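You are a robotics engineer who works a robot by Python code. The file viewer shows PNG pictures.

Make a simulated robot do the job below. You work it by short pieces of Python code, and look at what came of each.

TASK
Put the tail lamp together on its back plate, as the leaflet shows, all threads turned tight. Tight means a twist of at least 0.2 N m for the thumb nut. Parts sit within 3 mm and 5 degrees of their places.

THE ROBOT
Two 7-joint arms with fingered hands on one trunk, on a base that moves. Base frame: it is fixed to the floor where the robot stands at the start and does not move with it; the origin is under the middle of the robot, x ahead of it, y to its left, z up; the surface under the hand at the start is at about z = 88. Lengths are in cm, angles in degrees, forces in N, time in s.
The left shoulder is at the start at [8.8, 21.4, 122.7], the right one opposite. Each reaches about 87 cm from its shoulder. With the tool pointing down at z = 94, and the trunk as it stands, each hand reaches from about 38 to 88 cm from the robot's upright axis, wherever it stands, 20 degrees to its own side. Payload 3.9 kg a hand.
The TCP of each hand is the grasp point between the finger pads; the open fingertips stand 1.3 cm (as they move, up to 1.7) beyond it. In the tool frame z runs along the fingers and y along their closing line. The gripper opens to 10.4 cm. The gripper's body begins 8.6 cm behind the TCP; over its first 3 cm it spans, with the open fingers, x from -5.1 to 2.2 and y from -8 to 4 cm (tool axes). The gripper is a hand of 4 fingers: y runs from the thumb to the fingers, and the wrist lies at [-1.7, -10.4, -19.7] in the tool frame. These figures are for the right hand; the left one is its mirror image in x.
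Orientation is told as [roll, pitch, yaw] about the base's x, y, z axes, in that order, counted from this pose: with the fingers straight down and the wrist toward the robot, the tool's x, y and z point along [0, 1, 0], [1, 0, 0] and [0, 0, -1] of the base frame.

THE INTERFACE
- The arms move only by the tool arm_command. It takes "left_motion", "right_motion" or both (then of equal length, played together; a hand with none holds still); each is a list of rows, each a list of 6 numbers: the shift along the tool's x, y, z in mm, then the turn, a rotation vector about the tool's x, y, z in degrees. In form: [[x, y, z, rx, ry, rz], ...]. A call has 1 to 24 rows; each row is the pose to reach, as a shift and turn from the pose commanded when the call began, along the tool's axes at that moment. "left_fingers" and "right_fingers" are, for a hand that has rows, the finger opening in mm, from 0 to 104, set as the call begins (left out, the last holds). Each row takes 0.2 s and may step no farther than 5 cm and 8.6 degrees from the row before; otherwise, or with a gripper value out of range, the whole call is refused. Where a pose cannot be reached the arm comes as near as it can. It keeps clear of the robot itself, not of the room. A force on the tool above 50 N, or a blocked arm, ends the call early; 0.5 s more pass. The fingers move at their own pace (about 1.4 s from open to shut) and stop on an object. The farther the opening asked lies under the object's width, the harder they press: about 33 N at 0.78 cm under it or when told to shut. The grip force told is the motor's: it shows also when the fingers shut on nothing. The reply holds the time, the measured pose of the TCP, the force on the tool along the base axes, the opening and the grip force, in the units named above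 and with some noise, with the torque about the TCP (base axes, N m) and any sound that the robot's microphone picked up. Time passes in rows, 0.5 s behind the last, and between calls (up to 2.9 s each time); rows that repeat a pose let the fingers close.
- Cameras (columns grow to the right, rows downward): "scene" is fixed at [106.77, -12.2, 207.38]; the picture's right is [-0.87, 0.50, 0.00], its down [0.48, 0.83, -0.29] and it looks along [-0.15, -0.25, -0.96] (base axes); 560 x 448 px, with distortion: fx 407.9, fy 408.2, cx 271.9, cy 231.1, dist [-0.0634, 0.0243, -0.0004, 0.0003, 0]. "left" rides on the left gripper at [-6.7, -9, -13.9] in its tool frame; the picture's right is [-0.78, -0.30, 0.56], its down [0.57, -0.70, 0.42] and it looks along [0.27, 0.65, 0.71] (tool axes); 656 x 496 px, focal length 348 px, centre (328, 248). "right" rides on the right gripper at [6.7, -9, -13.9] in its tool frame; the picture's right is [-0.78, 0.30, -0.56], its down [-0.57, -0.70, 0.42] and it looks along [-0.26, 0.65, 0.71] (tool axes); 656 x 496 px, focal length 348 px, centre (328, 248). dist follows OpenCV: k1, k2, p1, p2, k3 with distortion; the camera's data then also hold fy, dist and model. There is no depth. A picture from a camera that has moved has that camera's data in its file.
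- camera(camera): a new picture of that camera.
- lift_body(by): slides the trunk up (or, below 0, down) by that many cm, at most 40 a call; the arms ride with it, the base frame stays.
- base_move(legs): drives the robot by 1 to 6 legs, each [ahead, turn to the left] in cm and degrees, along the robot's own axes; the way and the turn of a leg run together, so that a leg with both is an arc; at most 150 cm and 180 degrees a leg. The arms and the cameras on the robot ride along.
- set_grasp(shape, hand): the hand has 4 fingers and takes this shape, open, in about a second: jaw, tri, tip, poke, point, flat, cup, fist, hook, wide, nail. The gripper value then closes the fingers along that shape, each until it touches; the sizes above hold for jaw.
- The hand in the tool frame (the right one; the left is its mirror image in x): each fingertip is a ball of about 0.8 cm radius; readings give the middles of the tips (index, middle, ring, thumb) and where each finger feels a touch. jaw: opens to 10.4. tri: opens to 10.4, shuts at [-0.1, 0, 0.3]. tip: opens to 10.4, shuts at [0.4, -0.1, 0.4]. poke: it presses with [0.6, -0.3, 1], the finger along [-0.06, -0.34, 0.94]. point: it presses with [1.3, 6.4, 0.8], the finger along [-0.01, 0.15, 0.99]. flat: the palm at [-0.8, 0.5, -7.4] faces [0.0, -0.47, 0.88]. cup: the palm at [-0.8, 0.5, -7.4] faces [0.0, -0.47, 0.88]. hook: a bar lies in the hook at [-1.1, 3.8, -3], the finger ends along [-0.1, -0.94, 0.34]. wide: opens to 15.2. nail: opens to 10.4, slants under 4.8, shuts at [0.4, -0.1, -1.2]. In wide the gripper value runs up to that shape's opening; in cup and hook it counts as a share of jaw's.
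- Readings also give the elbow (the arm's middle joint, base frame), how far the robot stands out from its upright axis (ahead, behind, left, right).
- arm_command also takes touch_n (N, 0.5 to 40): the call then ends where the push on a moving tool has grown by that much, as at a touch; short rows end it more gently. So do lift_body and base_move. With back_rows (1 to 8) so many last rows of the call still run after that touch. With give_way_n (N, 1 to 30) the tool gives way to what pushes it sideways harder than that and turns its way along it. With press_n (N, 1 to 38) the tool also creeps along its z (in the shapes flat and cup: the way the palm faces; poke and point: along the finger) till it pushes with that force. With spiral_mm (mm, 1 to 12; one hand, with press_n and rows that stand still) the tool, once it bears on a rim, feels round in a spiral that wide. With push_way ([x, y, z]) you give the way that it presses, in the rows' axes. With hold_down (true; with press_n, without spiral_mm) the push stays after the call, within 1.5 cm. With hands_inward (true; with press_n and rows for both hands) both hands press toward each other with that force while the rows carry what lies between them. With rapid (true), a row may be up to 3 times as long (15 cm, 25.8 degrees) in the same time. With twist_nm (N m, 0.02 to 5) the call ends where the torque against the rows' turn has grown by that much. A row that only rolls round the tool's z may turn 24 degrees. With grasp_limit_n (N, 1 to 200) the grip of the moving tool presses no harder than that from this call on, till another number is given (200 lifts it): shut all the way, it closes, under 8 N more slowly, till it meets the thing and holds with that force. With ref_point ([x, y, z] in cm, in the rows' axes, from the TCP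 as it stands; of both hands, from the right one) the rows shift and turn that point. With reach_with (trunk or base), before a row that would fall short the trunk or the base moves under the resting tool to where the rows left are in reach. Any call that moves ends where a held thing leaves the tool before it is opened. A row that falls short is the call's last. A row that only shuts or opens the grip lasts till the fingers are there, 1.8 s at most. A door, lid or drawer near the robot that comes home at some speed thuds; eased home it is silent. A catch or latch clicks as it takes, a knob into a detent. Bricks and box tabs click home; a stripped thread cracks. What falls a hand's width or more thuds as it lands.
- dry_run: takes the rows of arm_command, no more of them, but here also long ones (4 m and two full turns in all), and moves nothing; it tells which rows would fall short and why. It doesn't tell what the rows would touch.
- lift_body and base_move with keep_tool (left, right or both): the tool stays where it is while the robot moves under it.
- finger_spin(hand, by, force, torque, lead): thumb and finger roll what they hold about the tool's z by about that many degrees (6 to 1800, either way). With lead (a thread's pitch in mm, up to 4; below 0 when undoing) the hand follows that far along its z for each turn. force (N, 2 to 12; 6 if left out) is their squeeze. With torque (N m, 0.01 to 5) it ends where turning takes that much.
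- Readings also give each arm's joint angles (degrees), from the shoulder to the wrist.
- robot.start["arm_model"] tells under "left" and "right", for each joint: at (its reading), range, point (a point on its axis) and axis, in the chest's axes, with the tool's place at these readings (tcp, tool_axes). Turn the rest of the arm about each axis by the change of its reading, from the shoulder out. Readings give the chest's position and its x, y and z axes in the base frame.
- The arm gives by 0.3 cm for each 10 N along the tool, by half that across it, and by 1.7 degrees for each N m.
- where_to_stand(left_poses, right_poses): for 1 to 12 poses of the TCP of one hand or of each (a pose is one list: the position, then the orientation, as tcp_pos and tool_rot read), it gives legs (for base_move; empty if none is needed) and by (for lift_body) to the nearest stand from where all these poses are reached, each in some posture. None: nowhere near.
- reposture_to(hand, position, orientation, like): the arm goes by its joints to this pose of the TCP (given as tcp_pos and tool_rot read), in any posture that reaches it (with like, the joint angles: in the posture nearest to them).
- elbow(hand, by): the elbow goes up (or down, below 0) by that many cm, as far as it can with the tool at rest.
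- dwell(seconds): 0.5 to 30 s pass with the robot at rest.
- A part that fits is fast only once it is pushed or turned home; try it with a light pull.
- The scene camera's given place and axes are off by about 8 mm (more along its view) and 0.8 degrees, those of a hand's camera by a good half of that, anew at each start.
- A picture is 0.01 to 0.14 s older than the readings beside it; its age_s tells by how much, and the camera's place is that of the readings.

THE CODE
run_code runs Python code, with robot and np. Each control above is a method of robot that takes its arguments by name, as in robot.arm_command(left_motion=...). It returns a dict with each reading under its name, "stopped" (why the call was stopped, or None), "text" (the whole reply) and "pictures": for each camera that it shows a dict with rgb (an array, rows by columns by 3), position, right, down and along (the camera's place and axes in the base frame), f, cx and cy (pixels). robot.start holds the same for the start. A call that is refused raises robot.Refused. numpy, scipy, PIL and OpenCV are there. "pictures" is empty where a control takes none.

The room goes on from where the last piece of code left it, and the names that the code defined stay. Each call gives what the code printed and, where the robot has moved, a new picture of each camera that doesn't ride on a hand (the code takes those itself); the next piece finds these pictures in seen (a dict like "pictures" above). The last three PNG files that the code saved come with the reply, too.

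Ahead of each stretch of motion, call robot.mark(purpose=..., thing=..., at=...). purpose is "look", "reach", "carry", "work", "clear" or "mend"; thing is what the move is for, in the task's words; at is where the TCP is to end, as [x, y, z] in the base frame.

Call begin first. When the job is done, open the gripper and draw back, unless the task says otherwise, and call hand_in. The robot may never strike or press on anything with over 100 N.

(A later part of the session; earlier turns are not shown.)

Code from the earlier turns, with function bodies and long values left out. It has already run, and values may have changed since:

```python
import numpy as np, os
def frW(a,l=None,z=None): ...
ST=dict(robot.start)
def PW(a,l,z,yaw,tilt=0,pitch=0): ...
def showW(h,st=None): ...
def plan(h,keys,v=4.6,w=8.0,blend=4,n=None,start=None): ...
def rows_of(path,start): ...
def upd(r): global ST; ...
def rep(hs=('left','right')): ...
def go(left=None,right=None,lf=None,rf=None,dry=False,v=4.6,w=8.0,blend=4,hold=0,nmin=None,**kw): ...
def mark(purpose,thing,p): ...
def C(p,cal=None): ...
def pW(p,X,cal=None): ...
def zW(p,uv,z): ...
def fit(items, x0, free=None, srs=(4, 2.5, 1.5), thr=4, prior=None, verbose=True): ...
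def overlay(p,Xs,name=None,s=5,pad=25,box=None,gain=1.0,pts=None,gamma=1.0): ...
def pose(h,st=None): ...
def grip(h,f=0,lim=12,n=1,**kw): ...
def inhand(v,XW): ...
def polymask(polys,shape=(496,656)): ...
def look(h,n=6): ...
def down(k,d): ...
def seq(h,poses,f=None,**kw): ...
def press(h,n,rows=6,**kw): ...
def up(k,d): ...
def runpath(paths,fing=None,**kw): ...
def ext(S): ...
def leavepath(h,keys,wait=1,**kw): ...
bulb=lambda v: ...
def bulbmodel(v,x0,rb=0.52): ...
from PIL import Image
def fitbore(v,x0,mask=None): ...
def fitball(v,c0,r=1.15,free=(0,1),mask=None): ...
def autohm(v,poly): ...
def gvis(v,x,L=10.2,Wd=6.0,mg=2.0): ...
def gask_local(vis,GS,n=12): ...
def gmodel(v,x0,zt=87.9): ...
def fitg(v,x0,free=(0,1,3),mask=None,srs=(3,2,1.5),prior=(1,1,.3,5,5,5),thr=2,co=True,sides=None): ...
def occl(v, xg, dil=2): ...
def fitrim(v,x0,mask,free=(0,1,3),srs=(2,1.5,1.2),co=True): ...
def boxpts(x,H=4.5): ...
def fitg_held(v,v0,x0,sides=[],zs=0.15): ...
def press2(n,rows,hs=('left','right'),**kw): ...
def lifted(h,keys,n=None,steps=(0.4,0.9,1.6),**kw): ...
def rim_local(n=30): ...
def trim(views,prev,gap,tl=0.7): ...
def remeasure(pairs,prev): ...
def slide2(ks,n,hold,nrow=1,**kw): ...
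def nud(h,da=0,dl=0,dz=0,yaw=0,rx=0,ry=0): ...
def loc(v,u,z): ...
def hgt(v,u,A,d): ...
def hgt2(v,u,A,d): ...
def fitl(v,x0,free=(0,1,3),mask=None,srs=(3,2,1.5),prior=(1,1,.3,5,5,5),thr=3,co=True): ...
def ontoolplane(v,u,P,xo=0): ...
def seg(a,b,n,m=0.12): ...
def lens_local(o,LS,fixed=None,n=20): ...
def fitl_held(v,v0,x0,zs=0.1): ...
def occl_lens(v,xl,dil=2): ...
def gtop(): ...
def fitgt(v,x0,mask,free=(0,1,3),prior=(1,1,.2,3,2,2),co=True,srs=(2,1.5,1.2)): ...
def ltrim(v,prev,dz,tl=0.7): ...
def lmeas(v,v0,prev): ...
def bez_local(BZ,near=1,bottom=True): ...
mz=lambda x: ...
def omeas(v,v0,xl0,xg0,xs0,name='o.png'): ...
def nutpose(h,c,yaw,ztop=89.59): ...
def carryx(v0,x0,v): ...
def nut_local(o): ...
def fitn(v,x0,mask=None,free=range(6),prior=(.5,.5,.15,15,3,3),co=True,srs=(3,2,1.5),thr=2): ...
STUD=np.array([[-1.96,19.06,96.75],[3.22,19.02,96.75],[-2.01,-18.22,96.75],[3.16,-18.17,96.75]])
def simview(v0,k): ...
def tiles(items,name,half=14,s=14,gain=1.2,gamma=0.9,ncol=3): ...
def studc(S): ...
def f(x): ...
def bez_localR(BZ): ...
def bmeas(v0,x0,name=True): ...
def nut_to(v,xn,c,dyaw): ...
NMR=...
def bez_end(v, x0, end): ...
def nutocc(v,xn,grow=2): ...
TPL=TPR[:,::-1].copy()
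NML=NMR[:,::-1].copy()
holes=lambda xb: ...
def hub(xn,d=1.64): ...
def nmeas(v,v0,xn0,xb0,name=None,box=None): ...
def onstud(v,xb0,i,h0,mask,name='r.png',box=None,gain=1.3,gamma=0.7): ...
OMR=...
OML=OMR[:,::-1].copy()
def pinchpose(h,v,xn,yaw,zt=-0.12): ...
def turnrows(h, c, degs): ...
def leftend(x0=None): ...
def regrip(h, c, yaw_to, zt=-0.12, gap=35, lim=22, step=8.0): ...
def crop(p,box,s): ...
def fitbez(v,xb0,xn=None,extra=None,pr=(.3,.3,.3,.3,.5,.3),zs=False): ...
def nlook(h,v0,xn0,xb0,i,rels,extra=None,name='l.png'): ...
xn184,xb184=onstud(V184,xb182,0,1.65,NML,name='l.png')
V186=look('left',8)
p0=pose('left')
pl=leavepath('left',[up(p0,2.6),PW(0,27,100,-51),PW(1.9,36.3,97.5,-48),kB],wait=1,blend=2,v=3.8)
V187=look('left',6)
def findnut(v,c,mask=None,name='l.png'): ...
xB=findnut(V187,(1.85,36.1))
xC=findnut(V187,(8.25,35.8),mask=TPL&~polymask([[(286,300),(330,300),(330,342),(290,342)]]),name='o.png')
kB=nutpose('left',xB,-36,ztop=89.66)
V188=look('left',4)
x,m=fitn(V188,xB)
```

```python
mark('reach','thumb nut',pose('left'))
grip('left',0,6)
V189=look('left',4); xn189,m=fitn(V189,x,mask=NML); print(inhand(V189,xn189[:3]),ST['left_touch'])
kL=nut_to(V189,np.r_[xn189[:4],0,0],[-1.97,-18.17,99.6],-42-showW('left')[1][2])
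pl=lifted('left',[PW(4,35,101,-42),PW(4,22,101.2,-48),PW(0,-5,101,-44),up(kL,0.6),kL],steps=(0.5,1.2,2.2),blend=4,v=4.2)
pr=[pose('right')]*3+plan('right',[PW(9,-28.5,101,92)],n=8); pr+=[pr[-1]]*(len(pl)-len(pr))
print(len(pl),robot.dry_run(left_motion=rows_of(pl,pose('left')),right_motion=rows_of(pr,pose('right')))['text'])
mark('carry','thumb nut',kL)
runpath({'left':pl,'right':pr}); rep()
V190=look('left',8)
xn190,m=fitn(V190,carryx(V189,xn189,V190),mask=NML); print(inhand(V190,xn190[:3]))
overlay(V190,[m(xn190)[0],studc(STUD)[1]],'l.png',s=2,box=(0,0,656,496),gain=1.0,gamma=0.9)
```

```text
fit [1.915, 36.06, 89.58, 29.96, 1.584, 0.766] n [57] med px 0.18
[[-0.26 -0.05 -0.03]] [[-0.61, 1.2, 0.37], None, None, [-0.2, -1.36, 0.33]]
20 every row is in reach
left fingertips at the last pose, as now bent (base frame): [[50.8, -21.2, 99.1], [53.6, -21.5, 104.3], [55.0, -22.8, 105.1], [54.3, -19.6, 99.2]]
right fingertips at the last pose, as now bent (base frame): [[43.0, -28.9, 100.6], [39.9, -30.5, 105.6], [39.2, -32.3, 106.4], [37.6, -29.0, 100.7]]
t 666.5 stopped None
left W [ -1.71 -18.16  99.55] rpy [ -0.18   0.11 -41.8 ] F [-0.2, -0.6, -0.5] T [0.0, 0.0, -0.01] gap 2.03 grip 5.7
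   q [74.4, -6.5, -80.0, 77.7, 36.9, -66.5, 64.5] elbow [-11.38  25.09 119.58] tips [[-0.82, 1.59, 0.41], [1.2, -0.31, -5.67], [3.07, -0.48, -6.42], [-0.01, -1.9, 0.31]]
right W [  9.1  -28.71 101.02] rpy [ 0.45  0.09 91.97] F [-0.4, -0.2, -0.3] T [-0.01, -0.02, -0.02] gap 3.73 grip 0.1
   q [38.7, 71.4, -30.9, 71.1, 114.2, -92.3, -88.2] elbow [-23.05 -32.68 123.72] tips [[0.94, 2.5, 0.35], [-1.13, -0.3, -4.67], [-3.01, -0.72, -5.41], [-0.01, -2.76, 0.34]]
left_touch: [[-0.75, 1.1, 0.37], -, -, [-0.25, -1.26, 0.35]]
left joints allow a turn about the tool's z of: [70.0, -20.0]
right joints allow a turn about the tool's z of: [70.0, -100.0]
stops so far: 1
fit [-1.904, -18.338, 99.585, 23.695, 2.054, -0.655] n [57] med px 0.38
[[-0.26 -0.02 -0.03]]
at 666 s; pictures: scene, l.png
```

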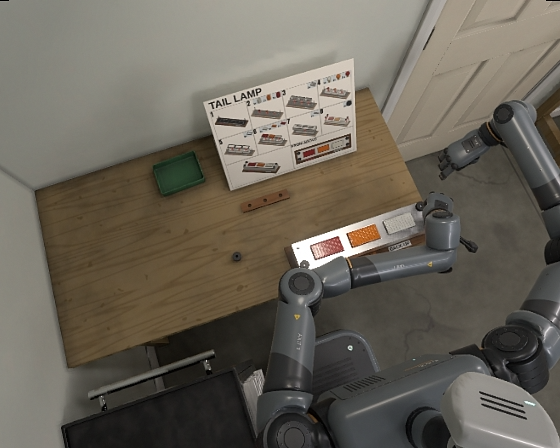

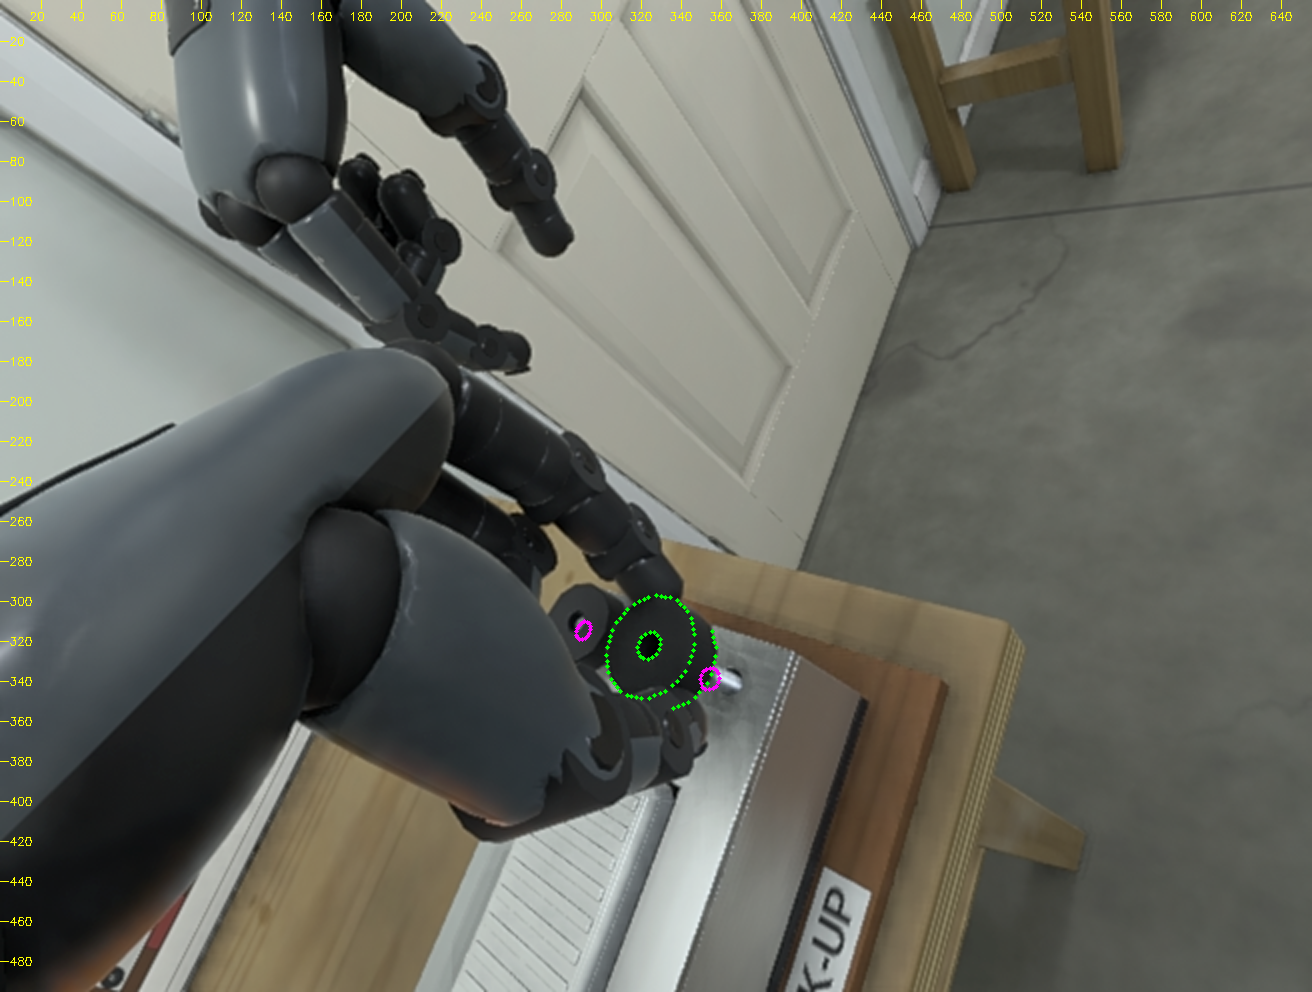

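```python
V191=look('right',8)
xr,mr=fitn(V191,xn190,mask=None,free=(0,1,2,3),prior=(.5,.5,.15,15,3,3))
S2g=np.array([-2.0,-18.2,96.78])
def axis(c,z0,z1,n=12): return np.array([[c[0],c[1],z] for z in np.linspace(z0,z1,n)])
u=pW(V191,np.array([[-2,-18.2,97.8]]))[0].astype(int)
overlay(V191,[mr(xr)[0],studc([S2g])[1],axis(xr,95.4,99.5)],'r.png',s=12,box=(u[0]-42,u[1]-42,u[0]+42,u[1]+42),gain=1.4,gamma=0.8)
overlay(V190,[m(xn190)[0],studc([S2g])[1],axis(xn190,95.4,99.5)],'l.png',s=12,box=(295,285,385,365),gain=1.6,gamma=0.8)
```

```text
fit [-1.917, -18.152, 99.468, 22.695, 2.054, -0.655] n [68] med px 0.45
at 666 s; pictures: r.png, l.png
```

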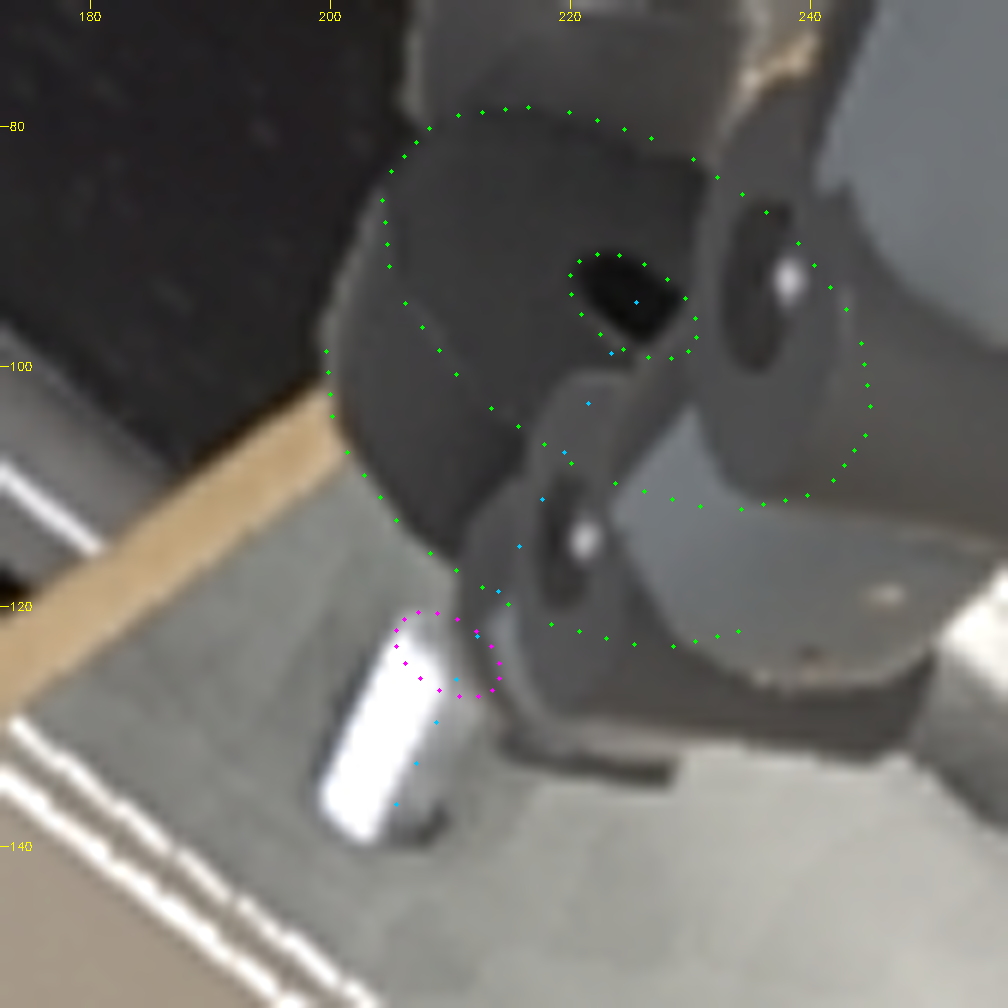

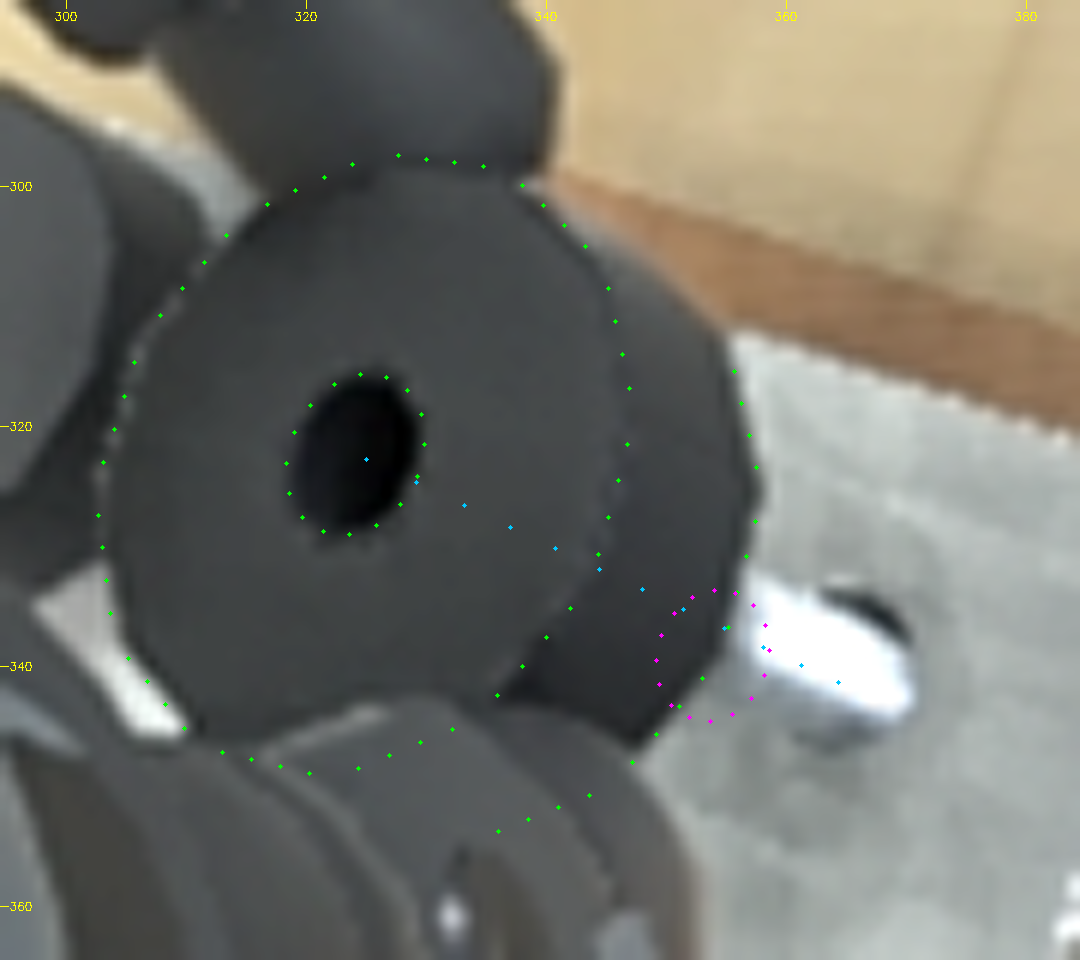

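```python
k=nud('left',-0.08,-0.02,-0.85)
mark('carry','thumb nut',k)
go(left=[k],nmin=3); rep('left')
def twoview(v0,xn0,S):
    vl=look('left',8); vr=look('right',8)
    xn,m=fitn(vl,carryx(v0,xn0,vl),mask=NML,co=False,prior=(.3,.3,.1,15,2,2)); print(inhand(vl,xn[:3]))
    xr,mr=fitn(vr,xn+np.array([-0.01,0.19,-0.12,0,0,0]),mask=None,free=(0,1,2,3),prior=(.5,.5,.1,5,3,3))
    u=pW(vr,np.array([[S[0],S[1],97.3]]))[0].astype(int)
    overlay(vr,[mr(xr)[0],studc([S])[1],axis(xr,95.4,xr[2])],'r.png',s=12,box=(u[0]-36,u[1]-36,u[0]+36,u[1]+36),gain=1.4,gamma=0.8)
    overlay(vl,[m(xn)[0],studc([S])[1],axis(xn,95.4,xn[2])],'l.png',s=11,box=(295,285,385,365),gain=1.6,gamma=0.8)
    return vl,vr,xn,xr
V192,V193,xn192,xr193=twoview(V190,xn190,S2g)
```

```text
t 667.4 stopped None
left W [ -1.79 -18.11  98.6 ] rpy [ -0.13   0.07 -41.83] F [0.6, 0.1, -0.1] T [0.06, -0.02, 0.0] gap 2.03 grip 5.7
   q [77.7, -5.7, -84.2, 77.6, 39.5, -63.2, 68.4] elbow [-10.81  24.89 121.26] tips [[-0.82, 1.59, 0.41], [1.2, -0.31, -5.67], [3.07, -0.48, -6.42], [-0.01, -1.9, 0.31]]
left_touch: [[-0.7, 1.08, 0.43], -, -, [-0.16, -1.24, 0.32]]
left joints allow a turn about the tool's z of: [70.0, -20.0]
stops so far: 1
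fit [-1.957, -18.282, 98.632, 22.017, 0.827, 1.786] n [58] med px 0.13
[[-0.24 -0.01 -0.04]]
fit [-1.915, -18.651, 99.015, 20.841, 0.827, 1.786] n [71] med px 0.67
at 667 s; pictures: scene, r.png, l.png
```

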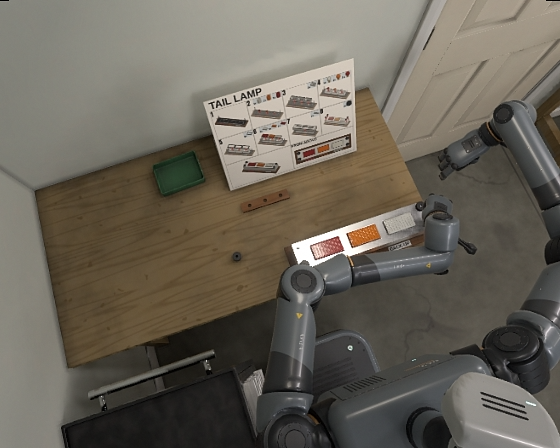

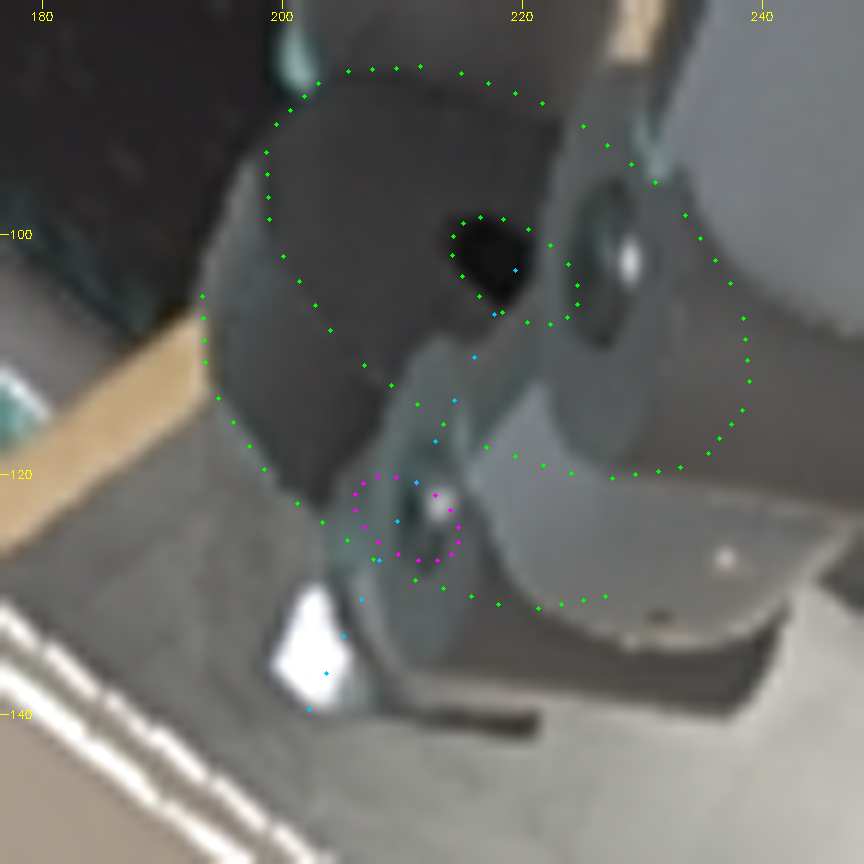

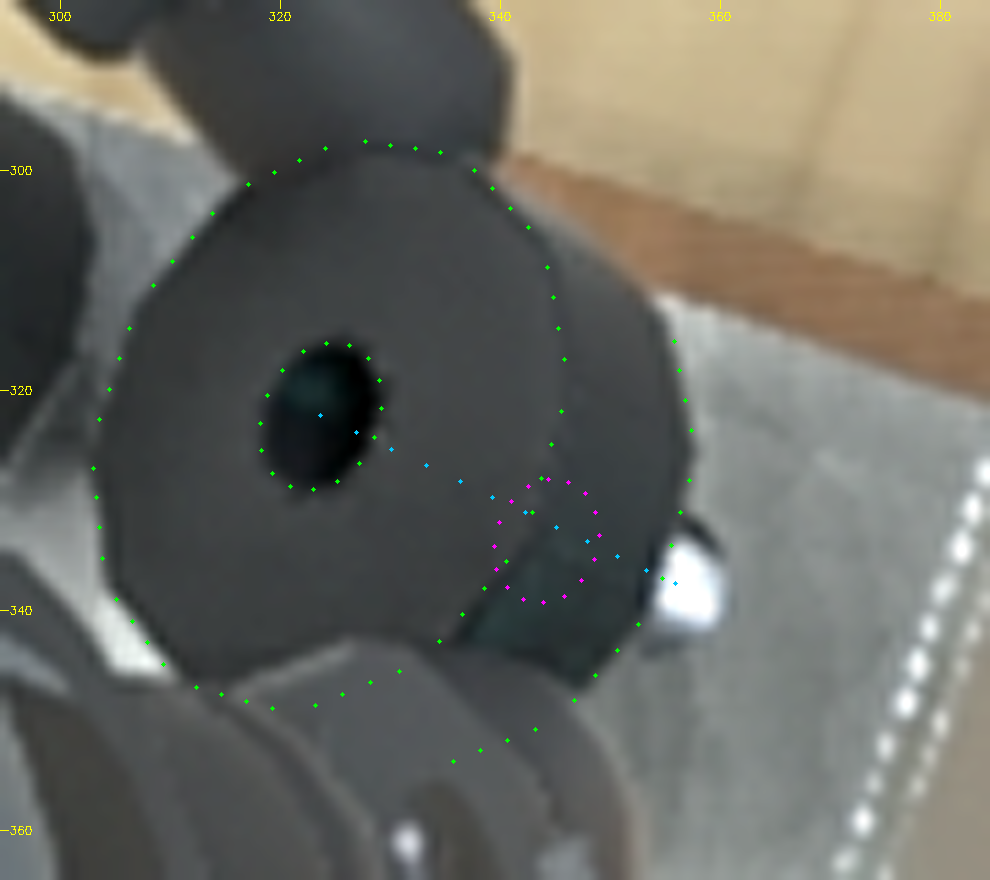

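```python
k=nud('left',0.0,0.0,-0.15)
mark('carry','thumb nut',down(k,0.9))
slide2({'left':k},3,11); rep('left')
V194,V195,xn194,xr195=twoview(V192,xn192,S2g)
```

```text
t 670.2 stopped None
left W [ -1.67 -18.04  97.51] rpy [ -0.17  -0.04 -41.77] F [1.4, -1.2, 3.2] T [0.04, -0.01, 0.06] gap 1.99 grip 5.8
   q [76.6, -6.3, -85.3, 76.4, 38.4, -62.1, 68.6] elbow [-10.9   25.08 120.74] tips [[-0.82, 1.59, 0.41], [1.2, -0.31, -5.67], [3.07, -0.48, -6.42], [0.01, -2.02, 0.29]]
left_mean force: [0.72, -0.97, 0.58]
left_touch: [[-0.68, 1.05, 0.34], -, -, [-0.16, -1.34, 0.29]]
right_mean force: [0.2, -0.01, -0.03]
left joints allow a turn about the tool's z of: [70.0, -20.0]
stops so far: 1
fit [-1.75, -18.182, 97.482, 25.478, 0.734, 0.364] n [61] med px 0.15
[[-0.16  0.04  0.03]]
fit [-2.356, -17.338, 96.654, 22.658, 0.734, 0.364] n [67] med px 0.63
at 670 s; pictures: scene, r.png, l.png
```

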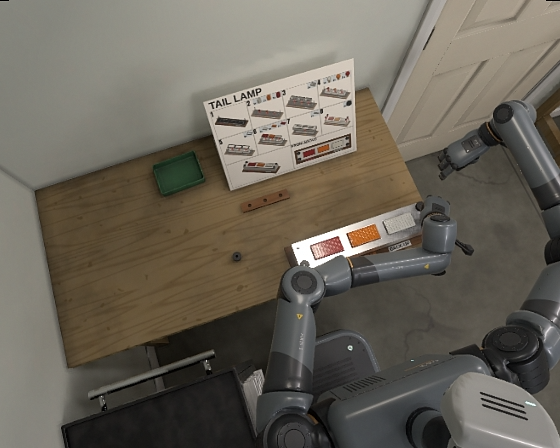

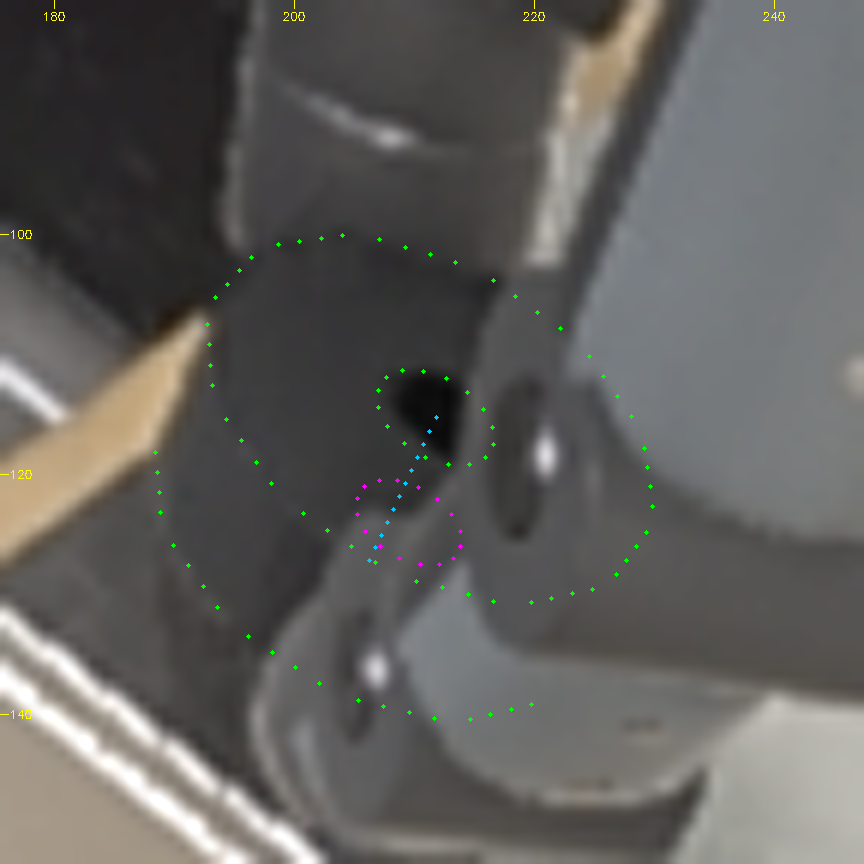

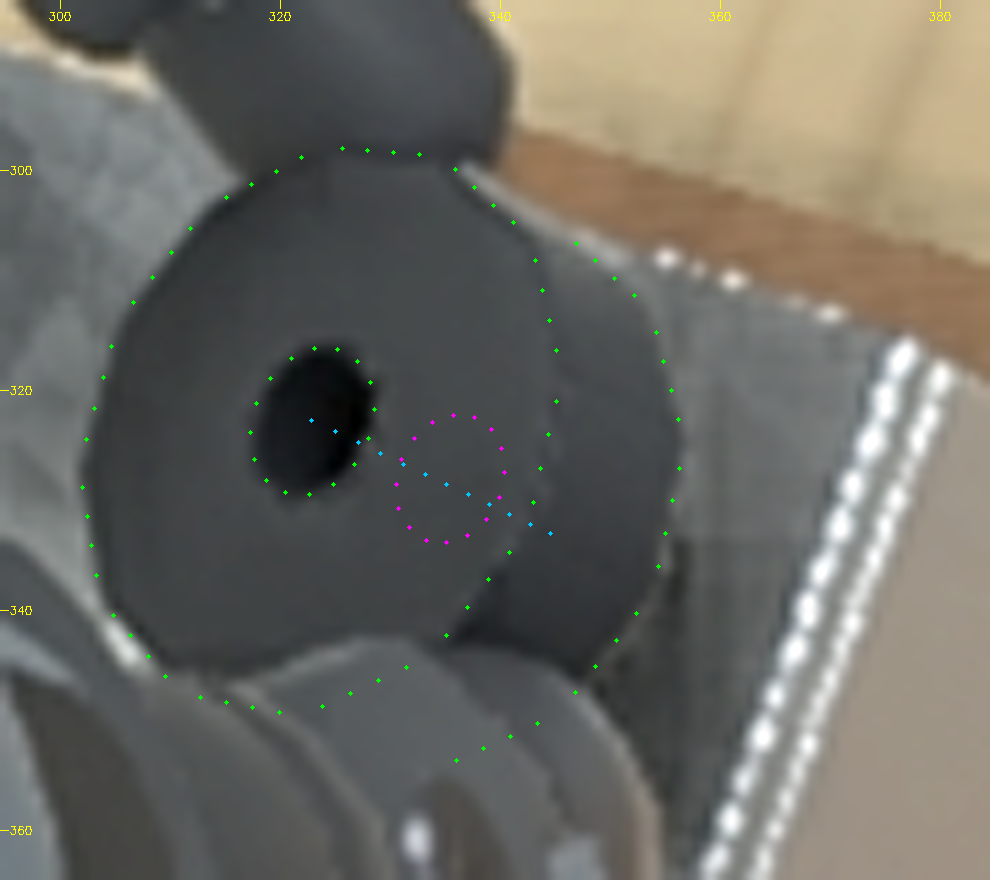

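```python
p0=pose('left'); kC=nutpose('left',(8.22,35.80),-35,ztop=89.66)
pl=leavepath('left',[up(p0,3.3),PW(1,-5,101.2,-44),PW(6,24,101,-42),up(kC,7),kC],wait=1,blend=3,v=4.2)
cS2=np.array([-2.02,-18.15,97.62]); kR=pinchpose('right',None,cS2,108,zt=-0.1)
pr=[pose('right')]*6+plan('right',[up(kR,3.3),kR],v=2.5,blend=1.5,n=len(pl)-6)
print(len(pl),len(pr),robot.dry_run(left_motion=rows_of(pl,pose('left')),right_motion=rows_of(pr,pose('right')))['text'])
mark('reach','thumb nut',kC)
runpath({'left':pl,'right':pr},{'left':42,'right':40}); rep()
V196=look('right',8); V197=look('left',4)
xb0=np.array([0.65,0.45,95.5,-90.2,0.2,0.3])
xn196,xb196=onstud(V196,xb0,2,2.1,OMR)
x,m=fitn(V197,xC); print(inhand(V197,x[:3])); xC197=x
```

```text
18 18 every row is in reach
left fingertips at the last pose, as now bent (base frame): [[102.2, -41.5, 89.2], [104.9, -41.5, 95.3], [106.4, -42.7, 96.0], [105.4, -39.5, 89.3]]
right fingertips at the last pose, as now bent (base frame): [[55.4, -19.7, 97.1], [52.8, -22.0, 102.1], [52.7, -23.9, 102.9], [50.2, -21.3, 97.2]]
t 674.3 stopped None
left W [ 8.41 35.96 89.55] rpy [ -0.33   0.12 -35.03] F [0.1, -0.1, 0.1] T [0.0, 0.0, 0.03] gap 4.1 grip 0.0
   q [45.4, 75.5, -80.6, 113.5, 41.0, -25.9, 39.2] elbow [-23.45  62.75 125.13] tips [[-0.84, 2.78, 0.5], [1.07, -0.29, -4.61], [3.03, -0.76, -5.46], [-0.04, -3.03, 0.3]]
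right W [ -1.55 -17.74  97.47] rpy [ -0.42   0.09 108.21] F [-1.3, 0.5, 0.7] T [-0.01, -0.01, 0.03] gap 3.87 grip 0.0
   q [19.7, 82.1, -28.9, 107.3, 117.9, -78.5, -87.8] elbow [-30.07 -35.01 125.75] tips [[0.93, 2.62, 0.43], [-1.13, -0.3, -4.67], [-3.01, -0.72, -5.41], [-0.01, -2.76, 0.34]]
left joints allow a turn about the tool's z of: [10.0, -140.0]
right joints allow a turn about the tool's z of: [60.0, -120.0]
stops so far: 1
fit [0.745, 0.451, 95.57, -89.915, -0.03, 0.225] n [147] med px 0.13
fit [-1.904, -18.344, 97.769, -4.975, 0.0, 0.0] n [72] med px 0.17
fit [-1.908, -18.347, 97.785, 3.624, 0.0, 0.0] n [71] med px 0.32
fit [-1.901, -18.328, 97.75, 24.379, 0.0, 0.0] n [73] med px 0.21
nut [ -1.9  -18.34  97.77  -4.98   0.     0.  ] hole [ -1.83 -18.17  95.59] top over bezel: by size 2.18, by axis 1.92 side [-0.02  0.01] in hand [[ 0.53 -0.46 -0.31]]
fit [8.173, 35.748, 89.757, 30.779, 1.192, 1.278] n [84] med px 0.25
[[-0.31 -0.07 -0.2 ]]
at 674 s; pictures: scene, r.png
```

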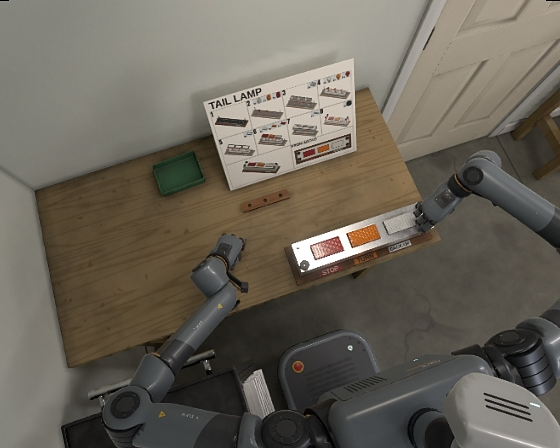

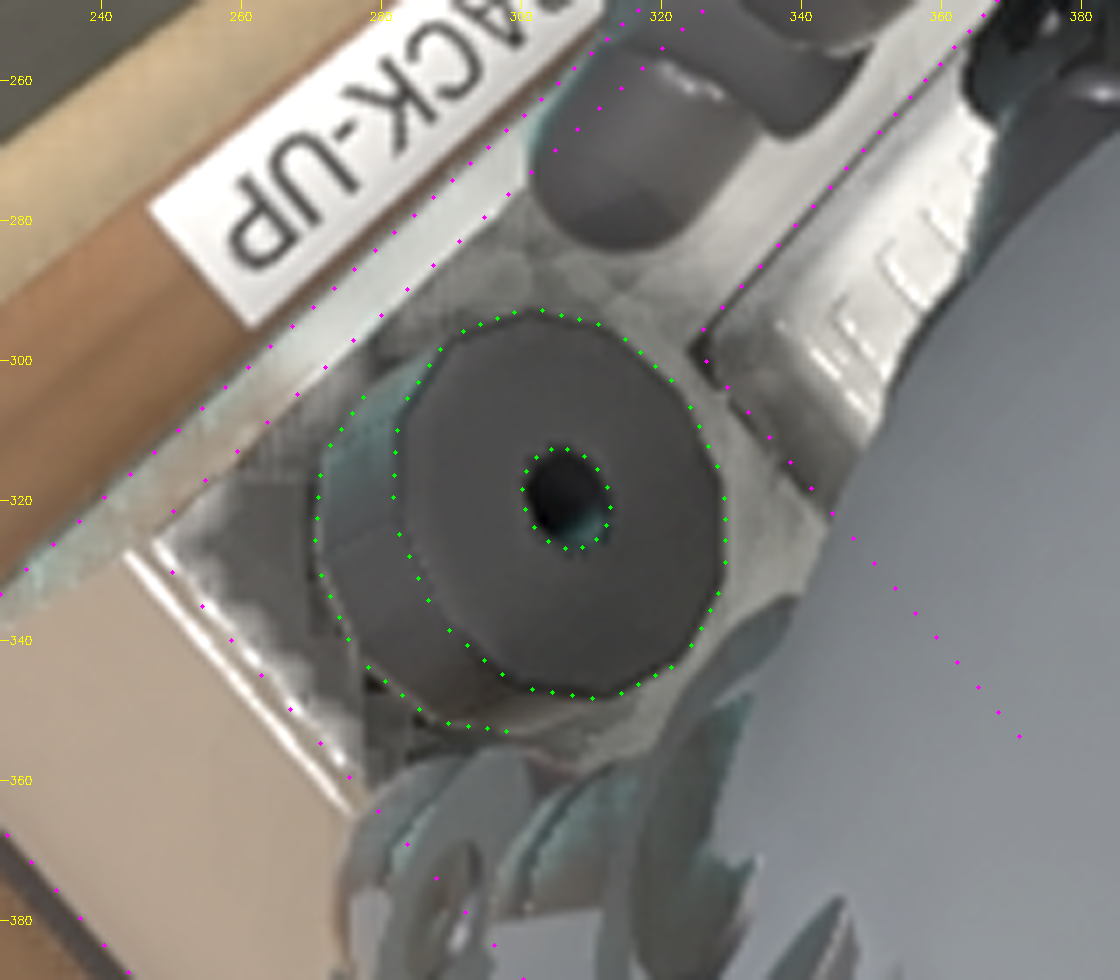

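```python
p,R=pose('right'); k=(p+R@np.array([0.07,-0.27,-0.12]),R)
mark('reach','thumb nut',k)
runpath({'right':[k]*6,'left':[pose('left')]*6},{'left':0,'right':0},grasp_limit_n=6); rep()
mark('work','thumb nut',down(k,0.5))
press('right',2.5,rows=4); rep('right')
V198=look('right',6); xn198,xb198=onstud(V198,xb196,2,2.1,NMR)
```

```text
t 675.9 stopped None
left W [ 8.43 35.95 89.58] rpy [ -0.3    0.12 -35.  ] F [0.6, 0.3, -0.4] T [-0.01, 0.02, 0.0] gap 1.92 grip 5.6
   q [45.3, 75.5, -80.6, 113.5, 40.9, -25.9, 39.3] elbow [-23.45  62.75 125.13] tips [[-0.79, 1.6, 0.52], [1.12, -0.27, -5.12], [2.98, -0.68, -5.99], [0.06, -2.17, 0.3]]
right W [ -1.63 -18.17  97.46] rpy [ -0.32   0.13 108.07] F [0.7, 0.8, -0.1] T [0.01, -0.01, -0.01] gap 1.94 grip 5.8
   q [19.6, 82.2, -28.7, 106.9, 118.2, -78.8, -88.3] elbow [-30.31 -35.12 125.91] tips [[0.82, 1.74, 0.42], [-1.06, -0.29, -5.19], [-3.11, -0.65, -5.9], [-0.05, -1.87, 0.27]]
left_mean force: [-0.17, 0.0, -0.15]
left_touch: [[-0.48, 1.02, 0.56], -, -, [-0.01, -1.45, 0.21]]
right_mean force: [0.02, 0.28, 0.24]
right_touch: [[0.71, 1.21, 0.4], -, -, [0.22, -1.22, 0.35]]
left joints allow a turn about the tool's z of: [10.0, -150.0]
right joints allow a turn about the tool's z of: [60.0, -120.0]
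stops so far: 1
t 676.8 stopped None
right W [ -1.63 -18.16  97.41] rpy [ -0.33   0.14 108.06] F [-0.5, 0.1, 3.2] T [0.01, -0.02, 0.0] gap 1.93 grip 5.6
   q [19.6, 82.1, -28.8, 106.8, 118.1, -78.8, -88.3] elbow [-30.35 -35.11 125.83] tips [[0.82, 1.74, 0.42], [-1.13, -0.19, -5.73], [-3.03, -0.51, -6.38], [-0.05, -1.87, 0.27]]
left_mean force: [-0.23, 0.04, 0.26]
left_touch: [[-0.49, 1.13, 0.5], -, -, [0.04, -1.44, 0.33]]
right_mean force: [-0.23, 0.62, 1.43]
right_touch: [[0.75, 1.23, 0.39], -, -, [0.25, -1.19, 0.32]]
right joints allow a turn about the tool's z of: [60.0, -120.0]
stops so far: 1
fit [0.75, 0.35, 95.482, -90.169, -0.162, 0.371] n [154] med px 0.15
fit [-1.976, -18.354, 97.603, -5.662, 0.0, 0.0] n [60] med px 0.27
fit [-1.973, -18.34, 97.595, 22.457, 0.0, 0.0] n [57] med px 0.31
fit [-1.969, -18.323, 97.565, 24.204, 0.0, 0.0] n [60] med px 0.29
nut [ -1.97 -18.34  97.6   22.46   0.     0.  ] hole [ -1.9  -18.26  95.55] top over bezel: by size 2.04, by axis 1.92 side [-0.04  0.01] in hand [[ 0.38 -0.06 -0.19]]
at 677 s; pictures: scene, r.png
```

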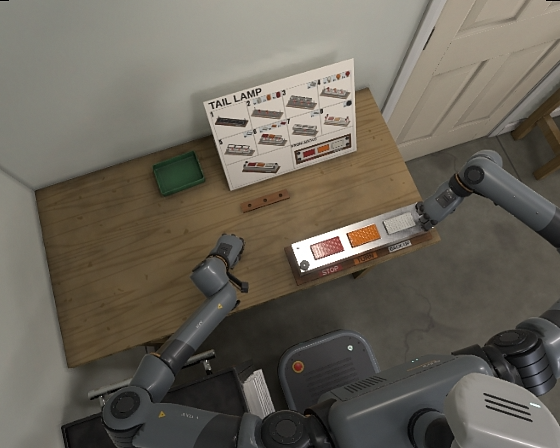

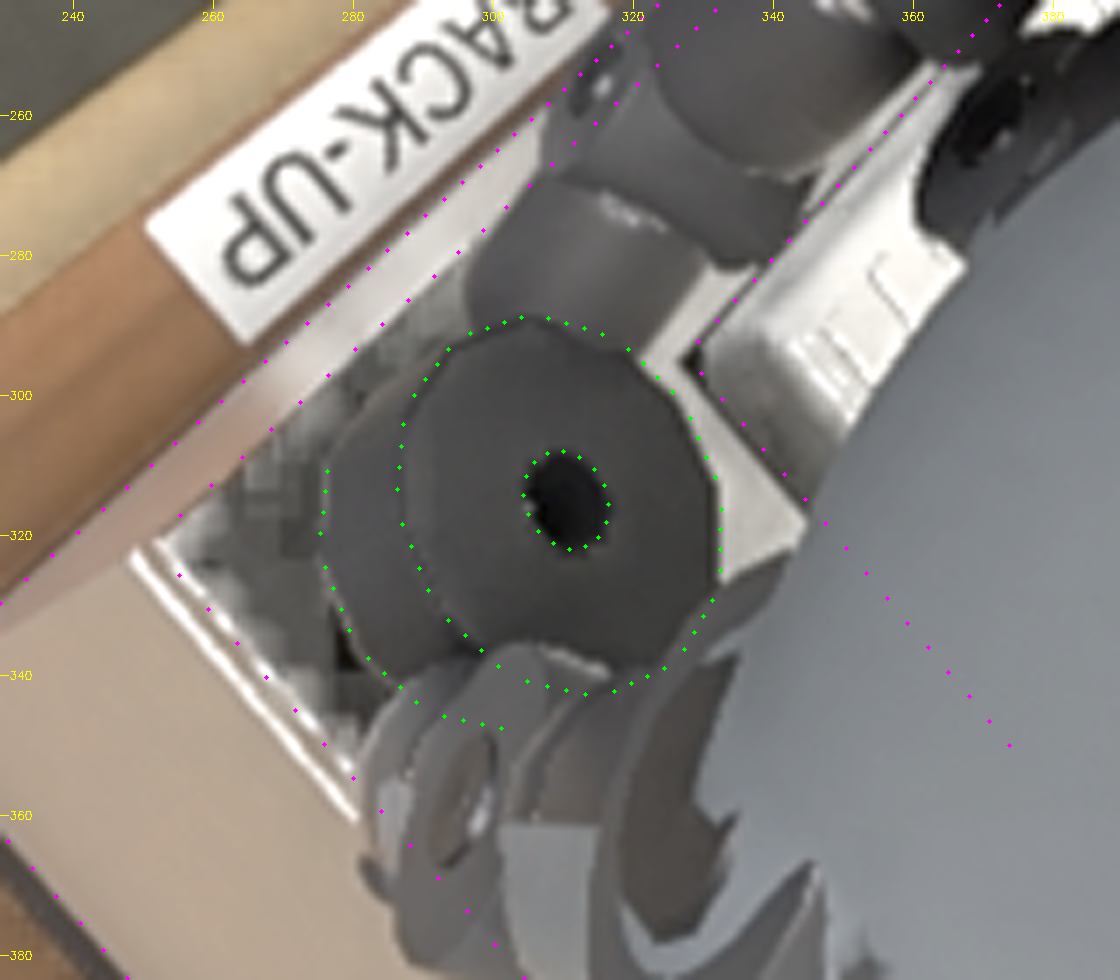

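```python
mark('work','thumb nut',down(pose('right'),0.25))
r=upd(robot.finger_spin(hand='right',by=720,lead=1.25)); rep('right')
V199=look('right',8); xn199,xb199=onstud(V199,xb198,2,1.85,OMR)
```

```text
t 742.2 stopped None
right W [ -2.14 -18.18  97.19] rpy [ 1.32  0.49 67.4 ] F [0.0, -0.2, -0.5] T [0.03, 0.0, -0.01] gap 2.69 grip 0.1
   q [-6.0, 93.0, -11.3, 119.3, 115.5, -49.0, -54.5] elbow [-35.99 -36.   129.7 ] tips [[0.94, 2.09, 0.41], [-1.07, -0.33, -4.58], [-3.04, -0.7, -5.46], [-0.02, -2.28, 0.34]]
left_mean force: [-0.15, 0.03, -0.2]
left_touch: [[-0.47, 1.11, 0.48], -, -, [0.14, -1.44, 0.22]]
right_mean force: [0.38, 0.32, -0.04]
stops so far: 1
fingers rolled: 700.0
strokes: 8
fit [0.784, 0.407, 95.567, -90.171, 0.307, 0.648] n [413] med px 0.17
fit [-2.075, -18.314, 97.586, 8.437, 0.0, 0.0] n [59] med px 0.20
fit [-2.061, -18.302, 97.565, 10.875, 0.0, 0.0] n [66] med px 0.23
fit [-2.048, -18.29, 97.543, 10.701, 0.0, 0.0] n [64] med px 0.25
nut [ -2.08 -18.31  97.59   8.44   0.     0.  ] hole [ -1.87 -18.21  95.5 ] top over bezel: by size 2.09, by axis 1.78 side [-0.01  0.01] in hand [[-0.11 -0.1  -0.39]]
at 742 s; pictures: scene, r.png
```

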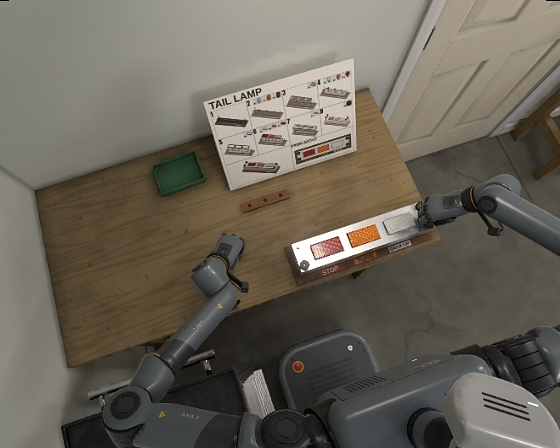

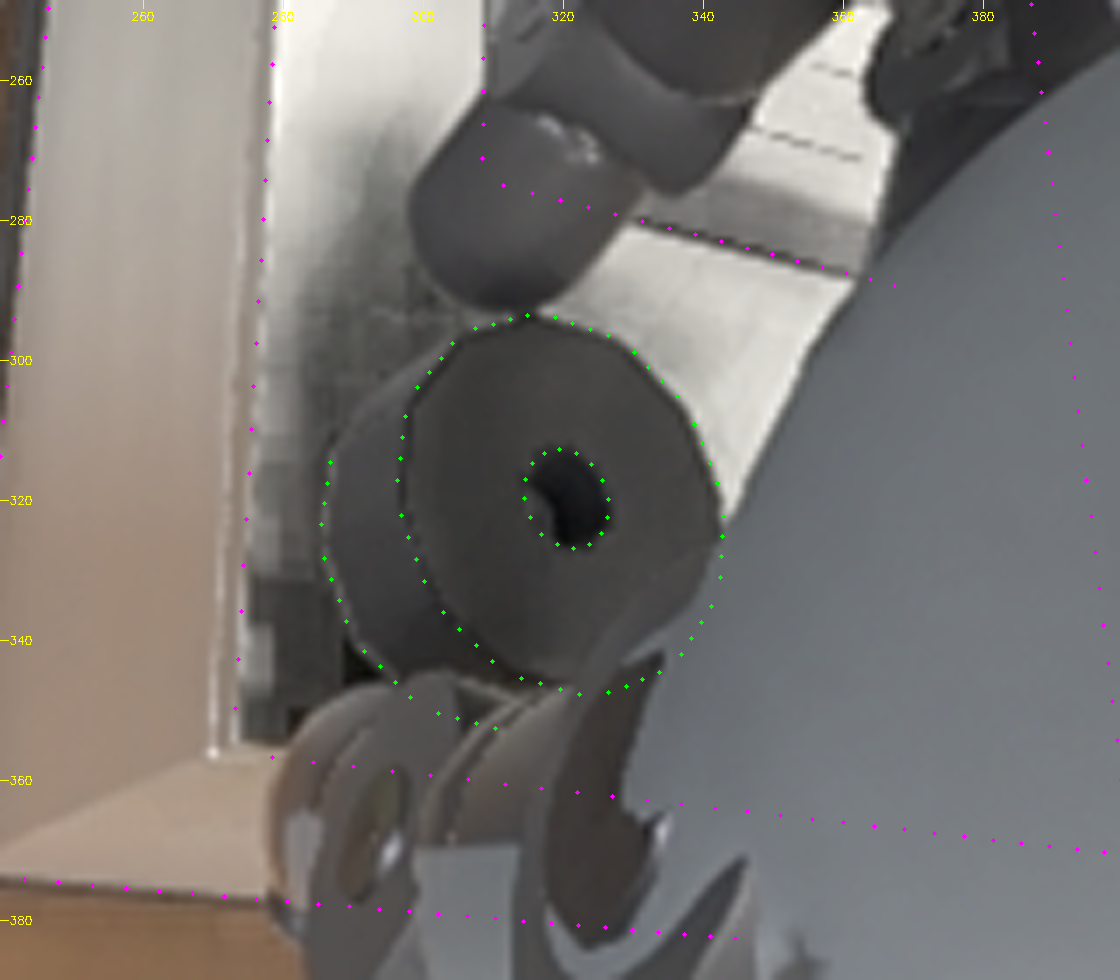

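```python
mark('work','thumb nut',down(pose('right'),0.2))
r=upd(robot.finger_spin(hand='right',by=560,lead=1.0)); rep('right')
V200=look('right',8); xn200,xb200=onstud(V200,xb199,2,1.65,OMR)
```

```text
t 845.8 stopped None
right W [ -2.16 -18.01  97.5 ] rpy [ 0.82 -1.91 83.79] F [-0.1, 0.4, 0.3] T [0.03, 0.02, 0.03] gap 6.86 grip 0.1
   q [3.7, 87.9, -17.2, 112.9, 120.6, -62.1, -71.9] elbow [-34.29 -35.86 127.94] tips [[1.12, 4.09, 0.42], [-1.12, -0.4, -4.56], [-3.04, -0.76, -5.44], [0.04, -4.29, 0.3]]
left_mean force: [0.07, -0.22, -0.05]
left_touch: [[-0.51, 1.08, 0.35], -, -, [0.07, -1.52, 0.31]]
right_mean force: [-0.21, 0.08, 0.16]
stops so far: 1
fingers rolled: 464.0
strokes: 10
fit [0.799, 0.5, 95.655, -90.103, 0.229, 0.568] n [406] med px 0.13
fit [-1.86, -18.097, 97.284, -9.568, 0.0, 0.0] n [62] med px 0.25
fit [-1.879, -18.125, 97.327, 18.916, 0.0, 0.0] n [58] med px 0.27
fit [-1.854, -18.098, 97.283, 19.976, 0.0, 0.0] n [57] med px 0.23
nut [ -1.85 -18.1   97.28  19.98   0.     0.  ] hole [ -1.83 -18.12  95.61] top over bezel: by size 1.68, by axis 1.68 side [-0.02  0.02] in hand [[-0.32 -0.06  0.21]]
at 846 s; pictures: scene, r.png
```

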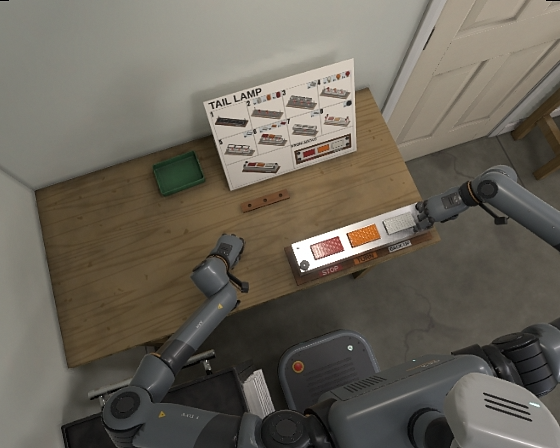

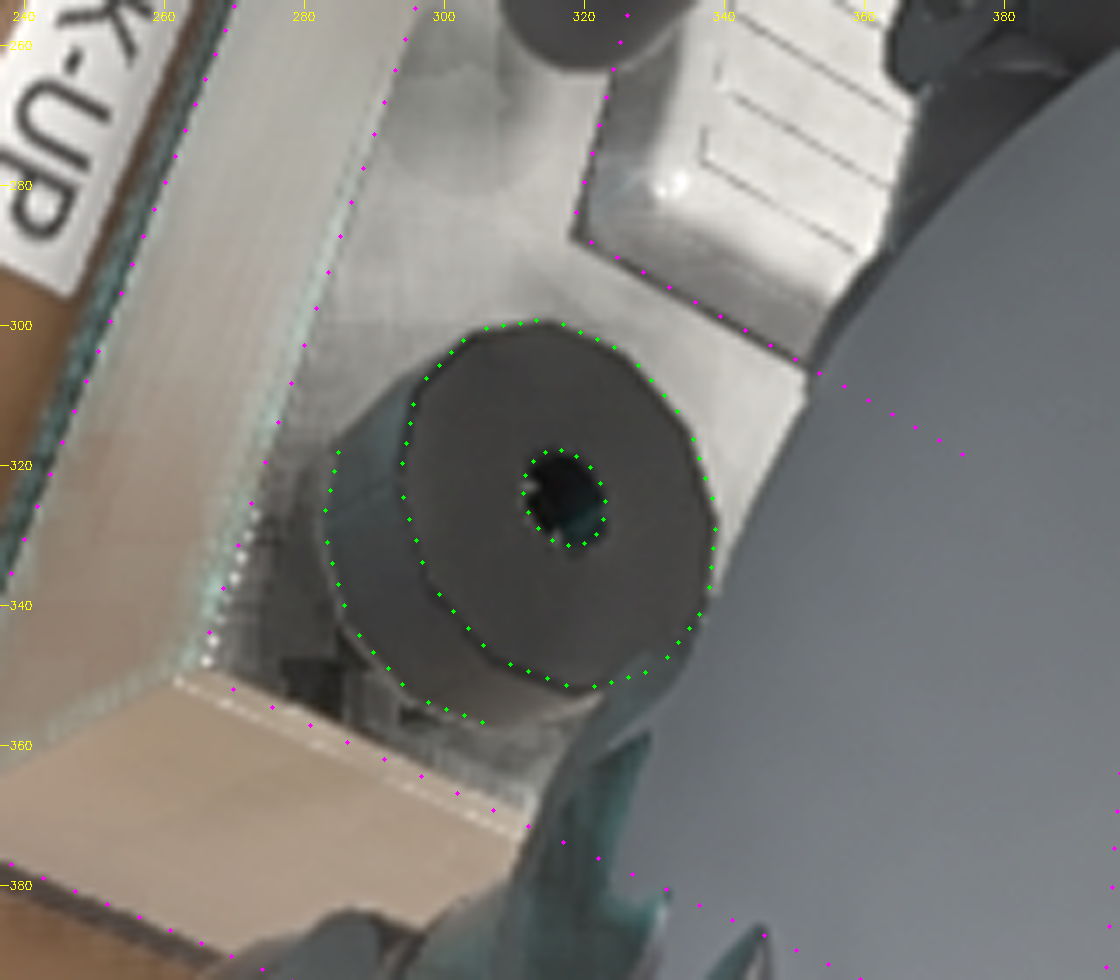

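```python
tp,tR=V191['tcp']
def on_plane_x(v,uv,tp,tR,x):
    cp=np.array(C(v)['position']); P=frW(*zW(v,uv,90.0)); d=P-cp
    o=(cp-tp)@tR; dd=d@tR; t=(x-o[0])/dd[0]; return o+t*dd
for uv,x in (((275,117),0),((269,87),0.8),((243,45),1.0),((276,92),0),((262,112),0),((285,112),0),((255,180),0.9),((245,173),1.6),((213,157),1.8)):
    print(uv,on_plane_x(V190,uv,tp,tR,x).round(2))
overlay(V190,[np.zeros((1,3))],'l.png',s=6,box=(130,0,310,200),gain=1.6,gamma=0.8)
```

```text
(275, 117) [-0.   -2.77  0.38]
(269, 87) [ 0.8  -3.66 -1.57]
(243, 45) [ 1.   -4.25 -4.61]
(276, 92) [ 0.   -4.43 -0.47]
(262, 112) [ 0.   -2.26 -0.77]
(285, 112) [ 0.   -3.77  0.98]
(255, 180) [0.9  2.81 0.59]
(245, 173) [ 1.6   3.16 -0.77]
(213, 157) [ 1.8   3.73 -3.31]
at 846 s; pictures: l.png
```

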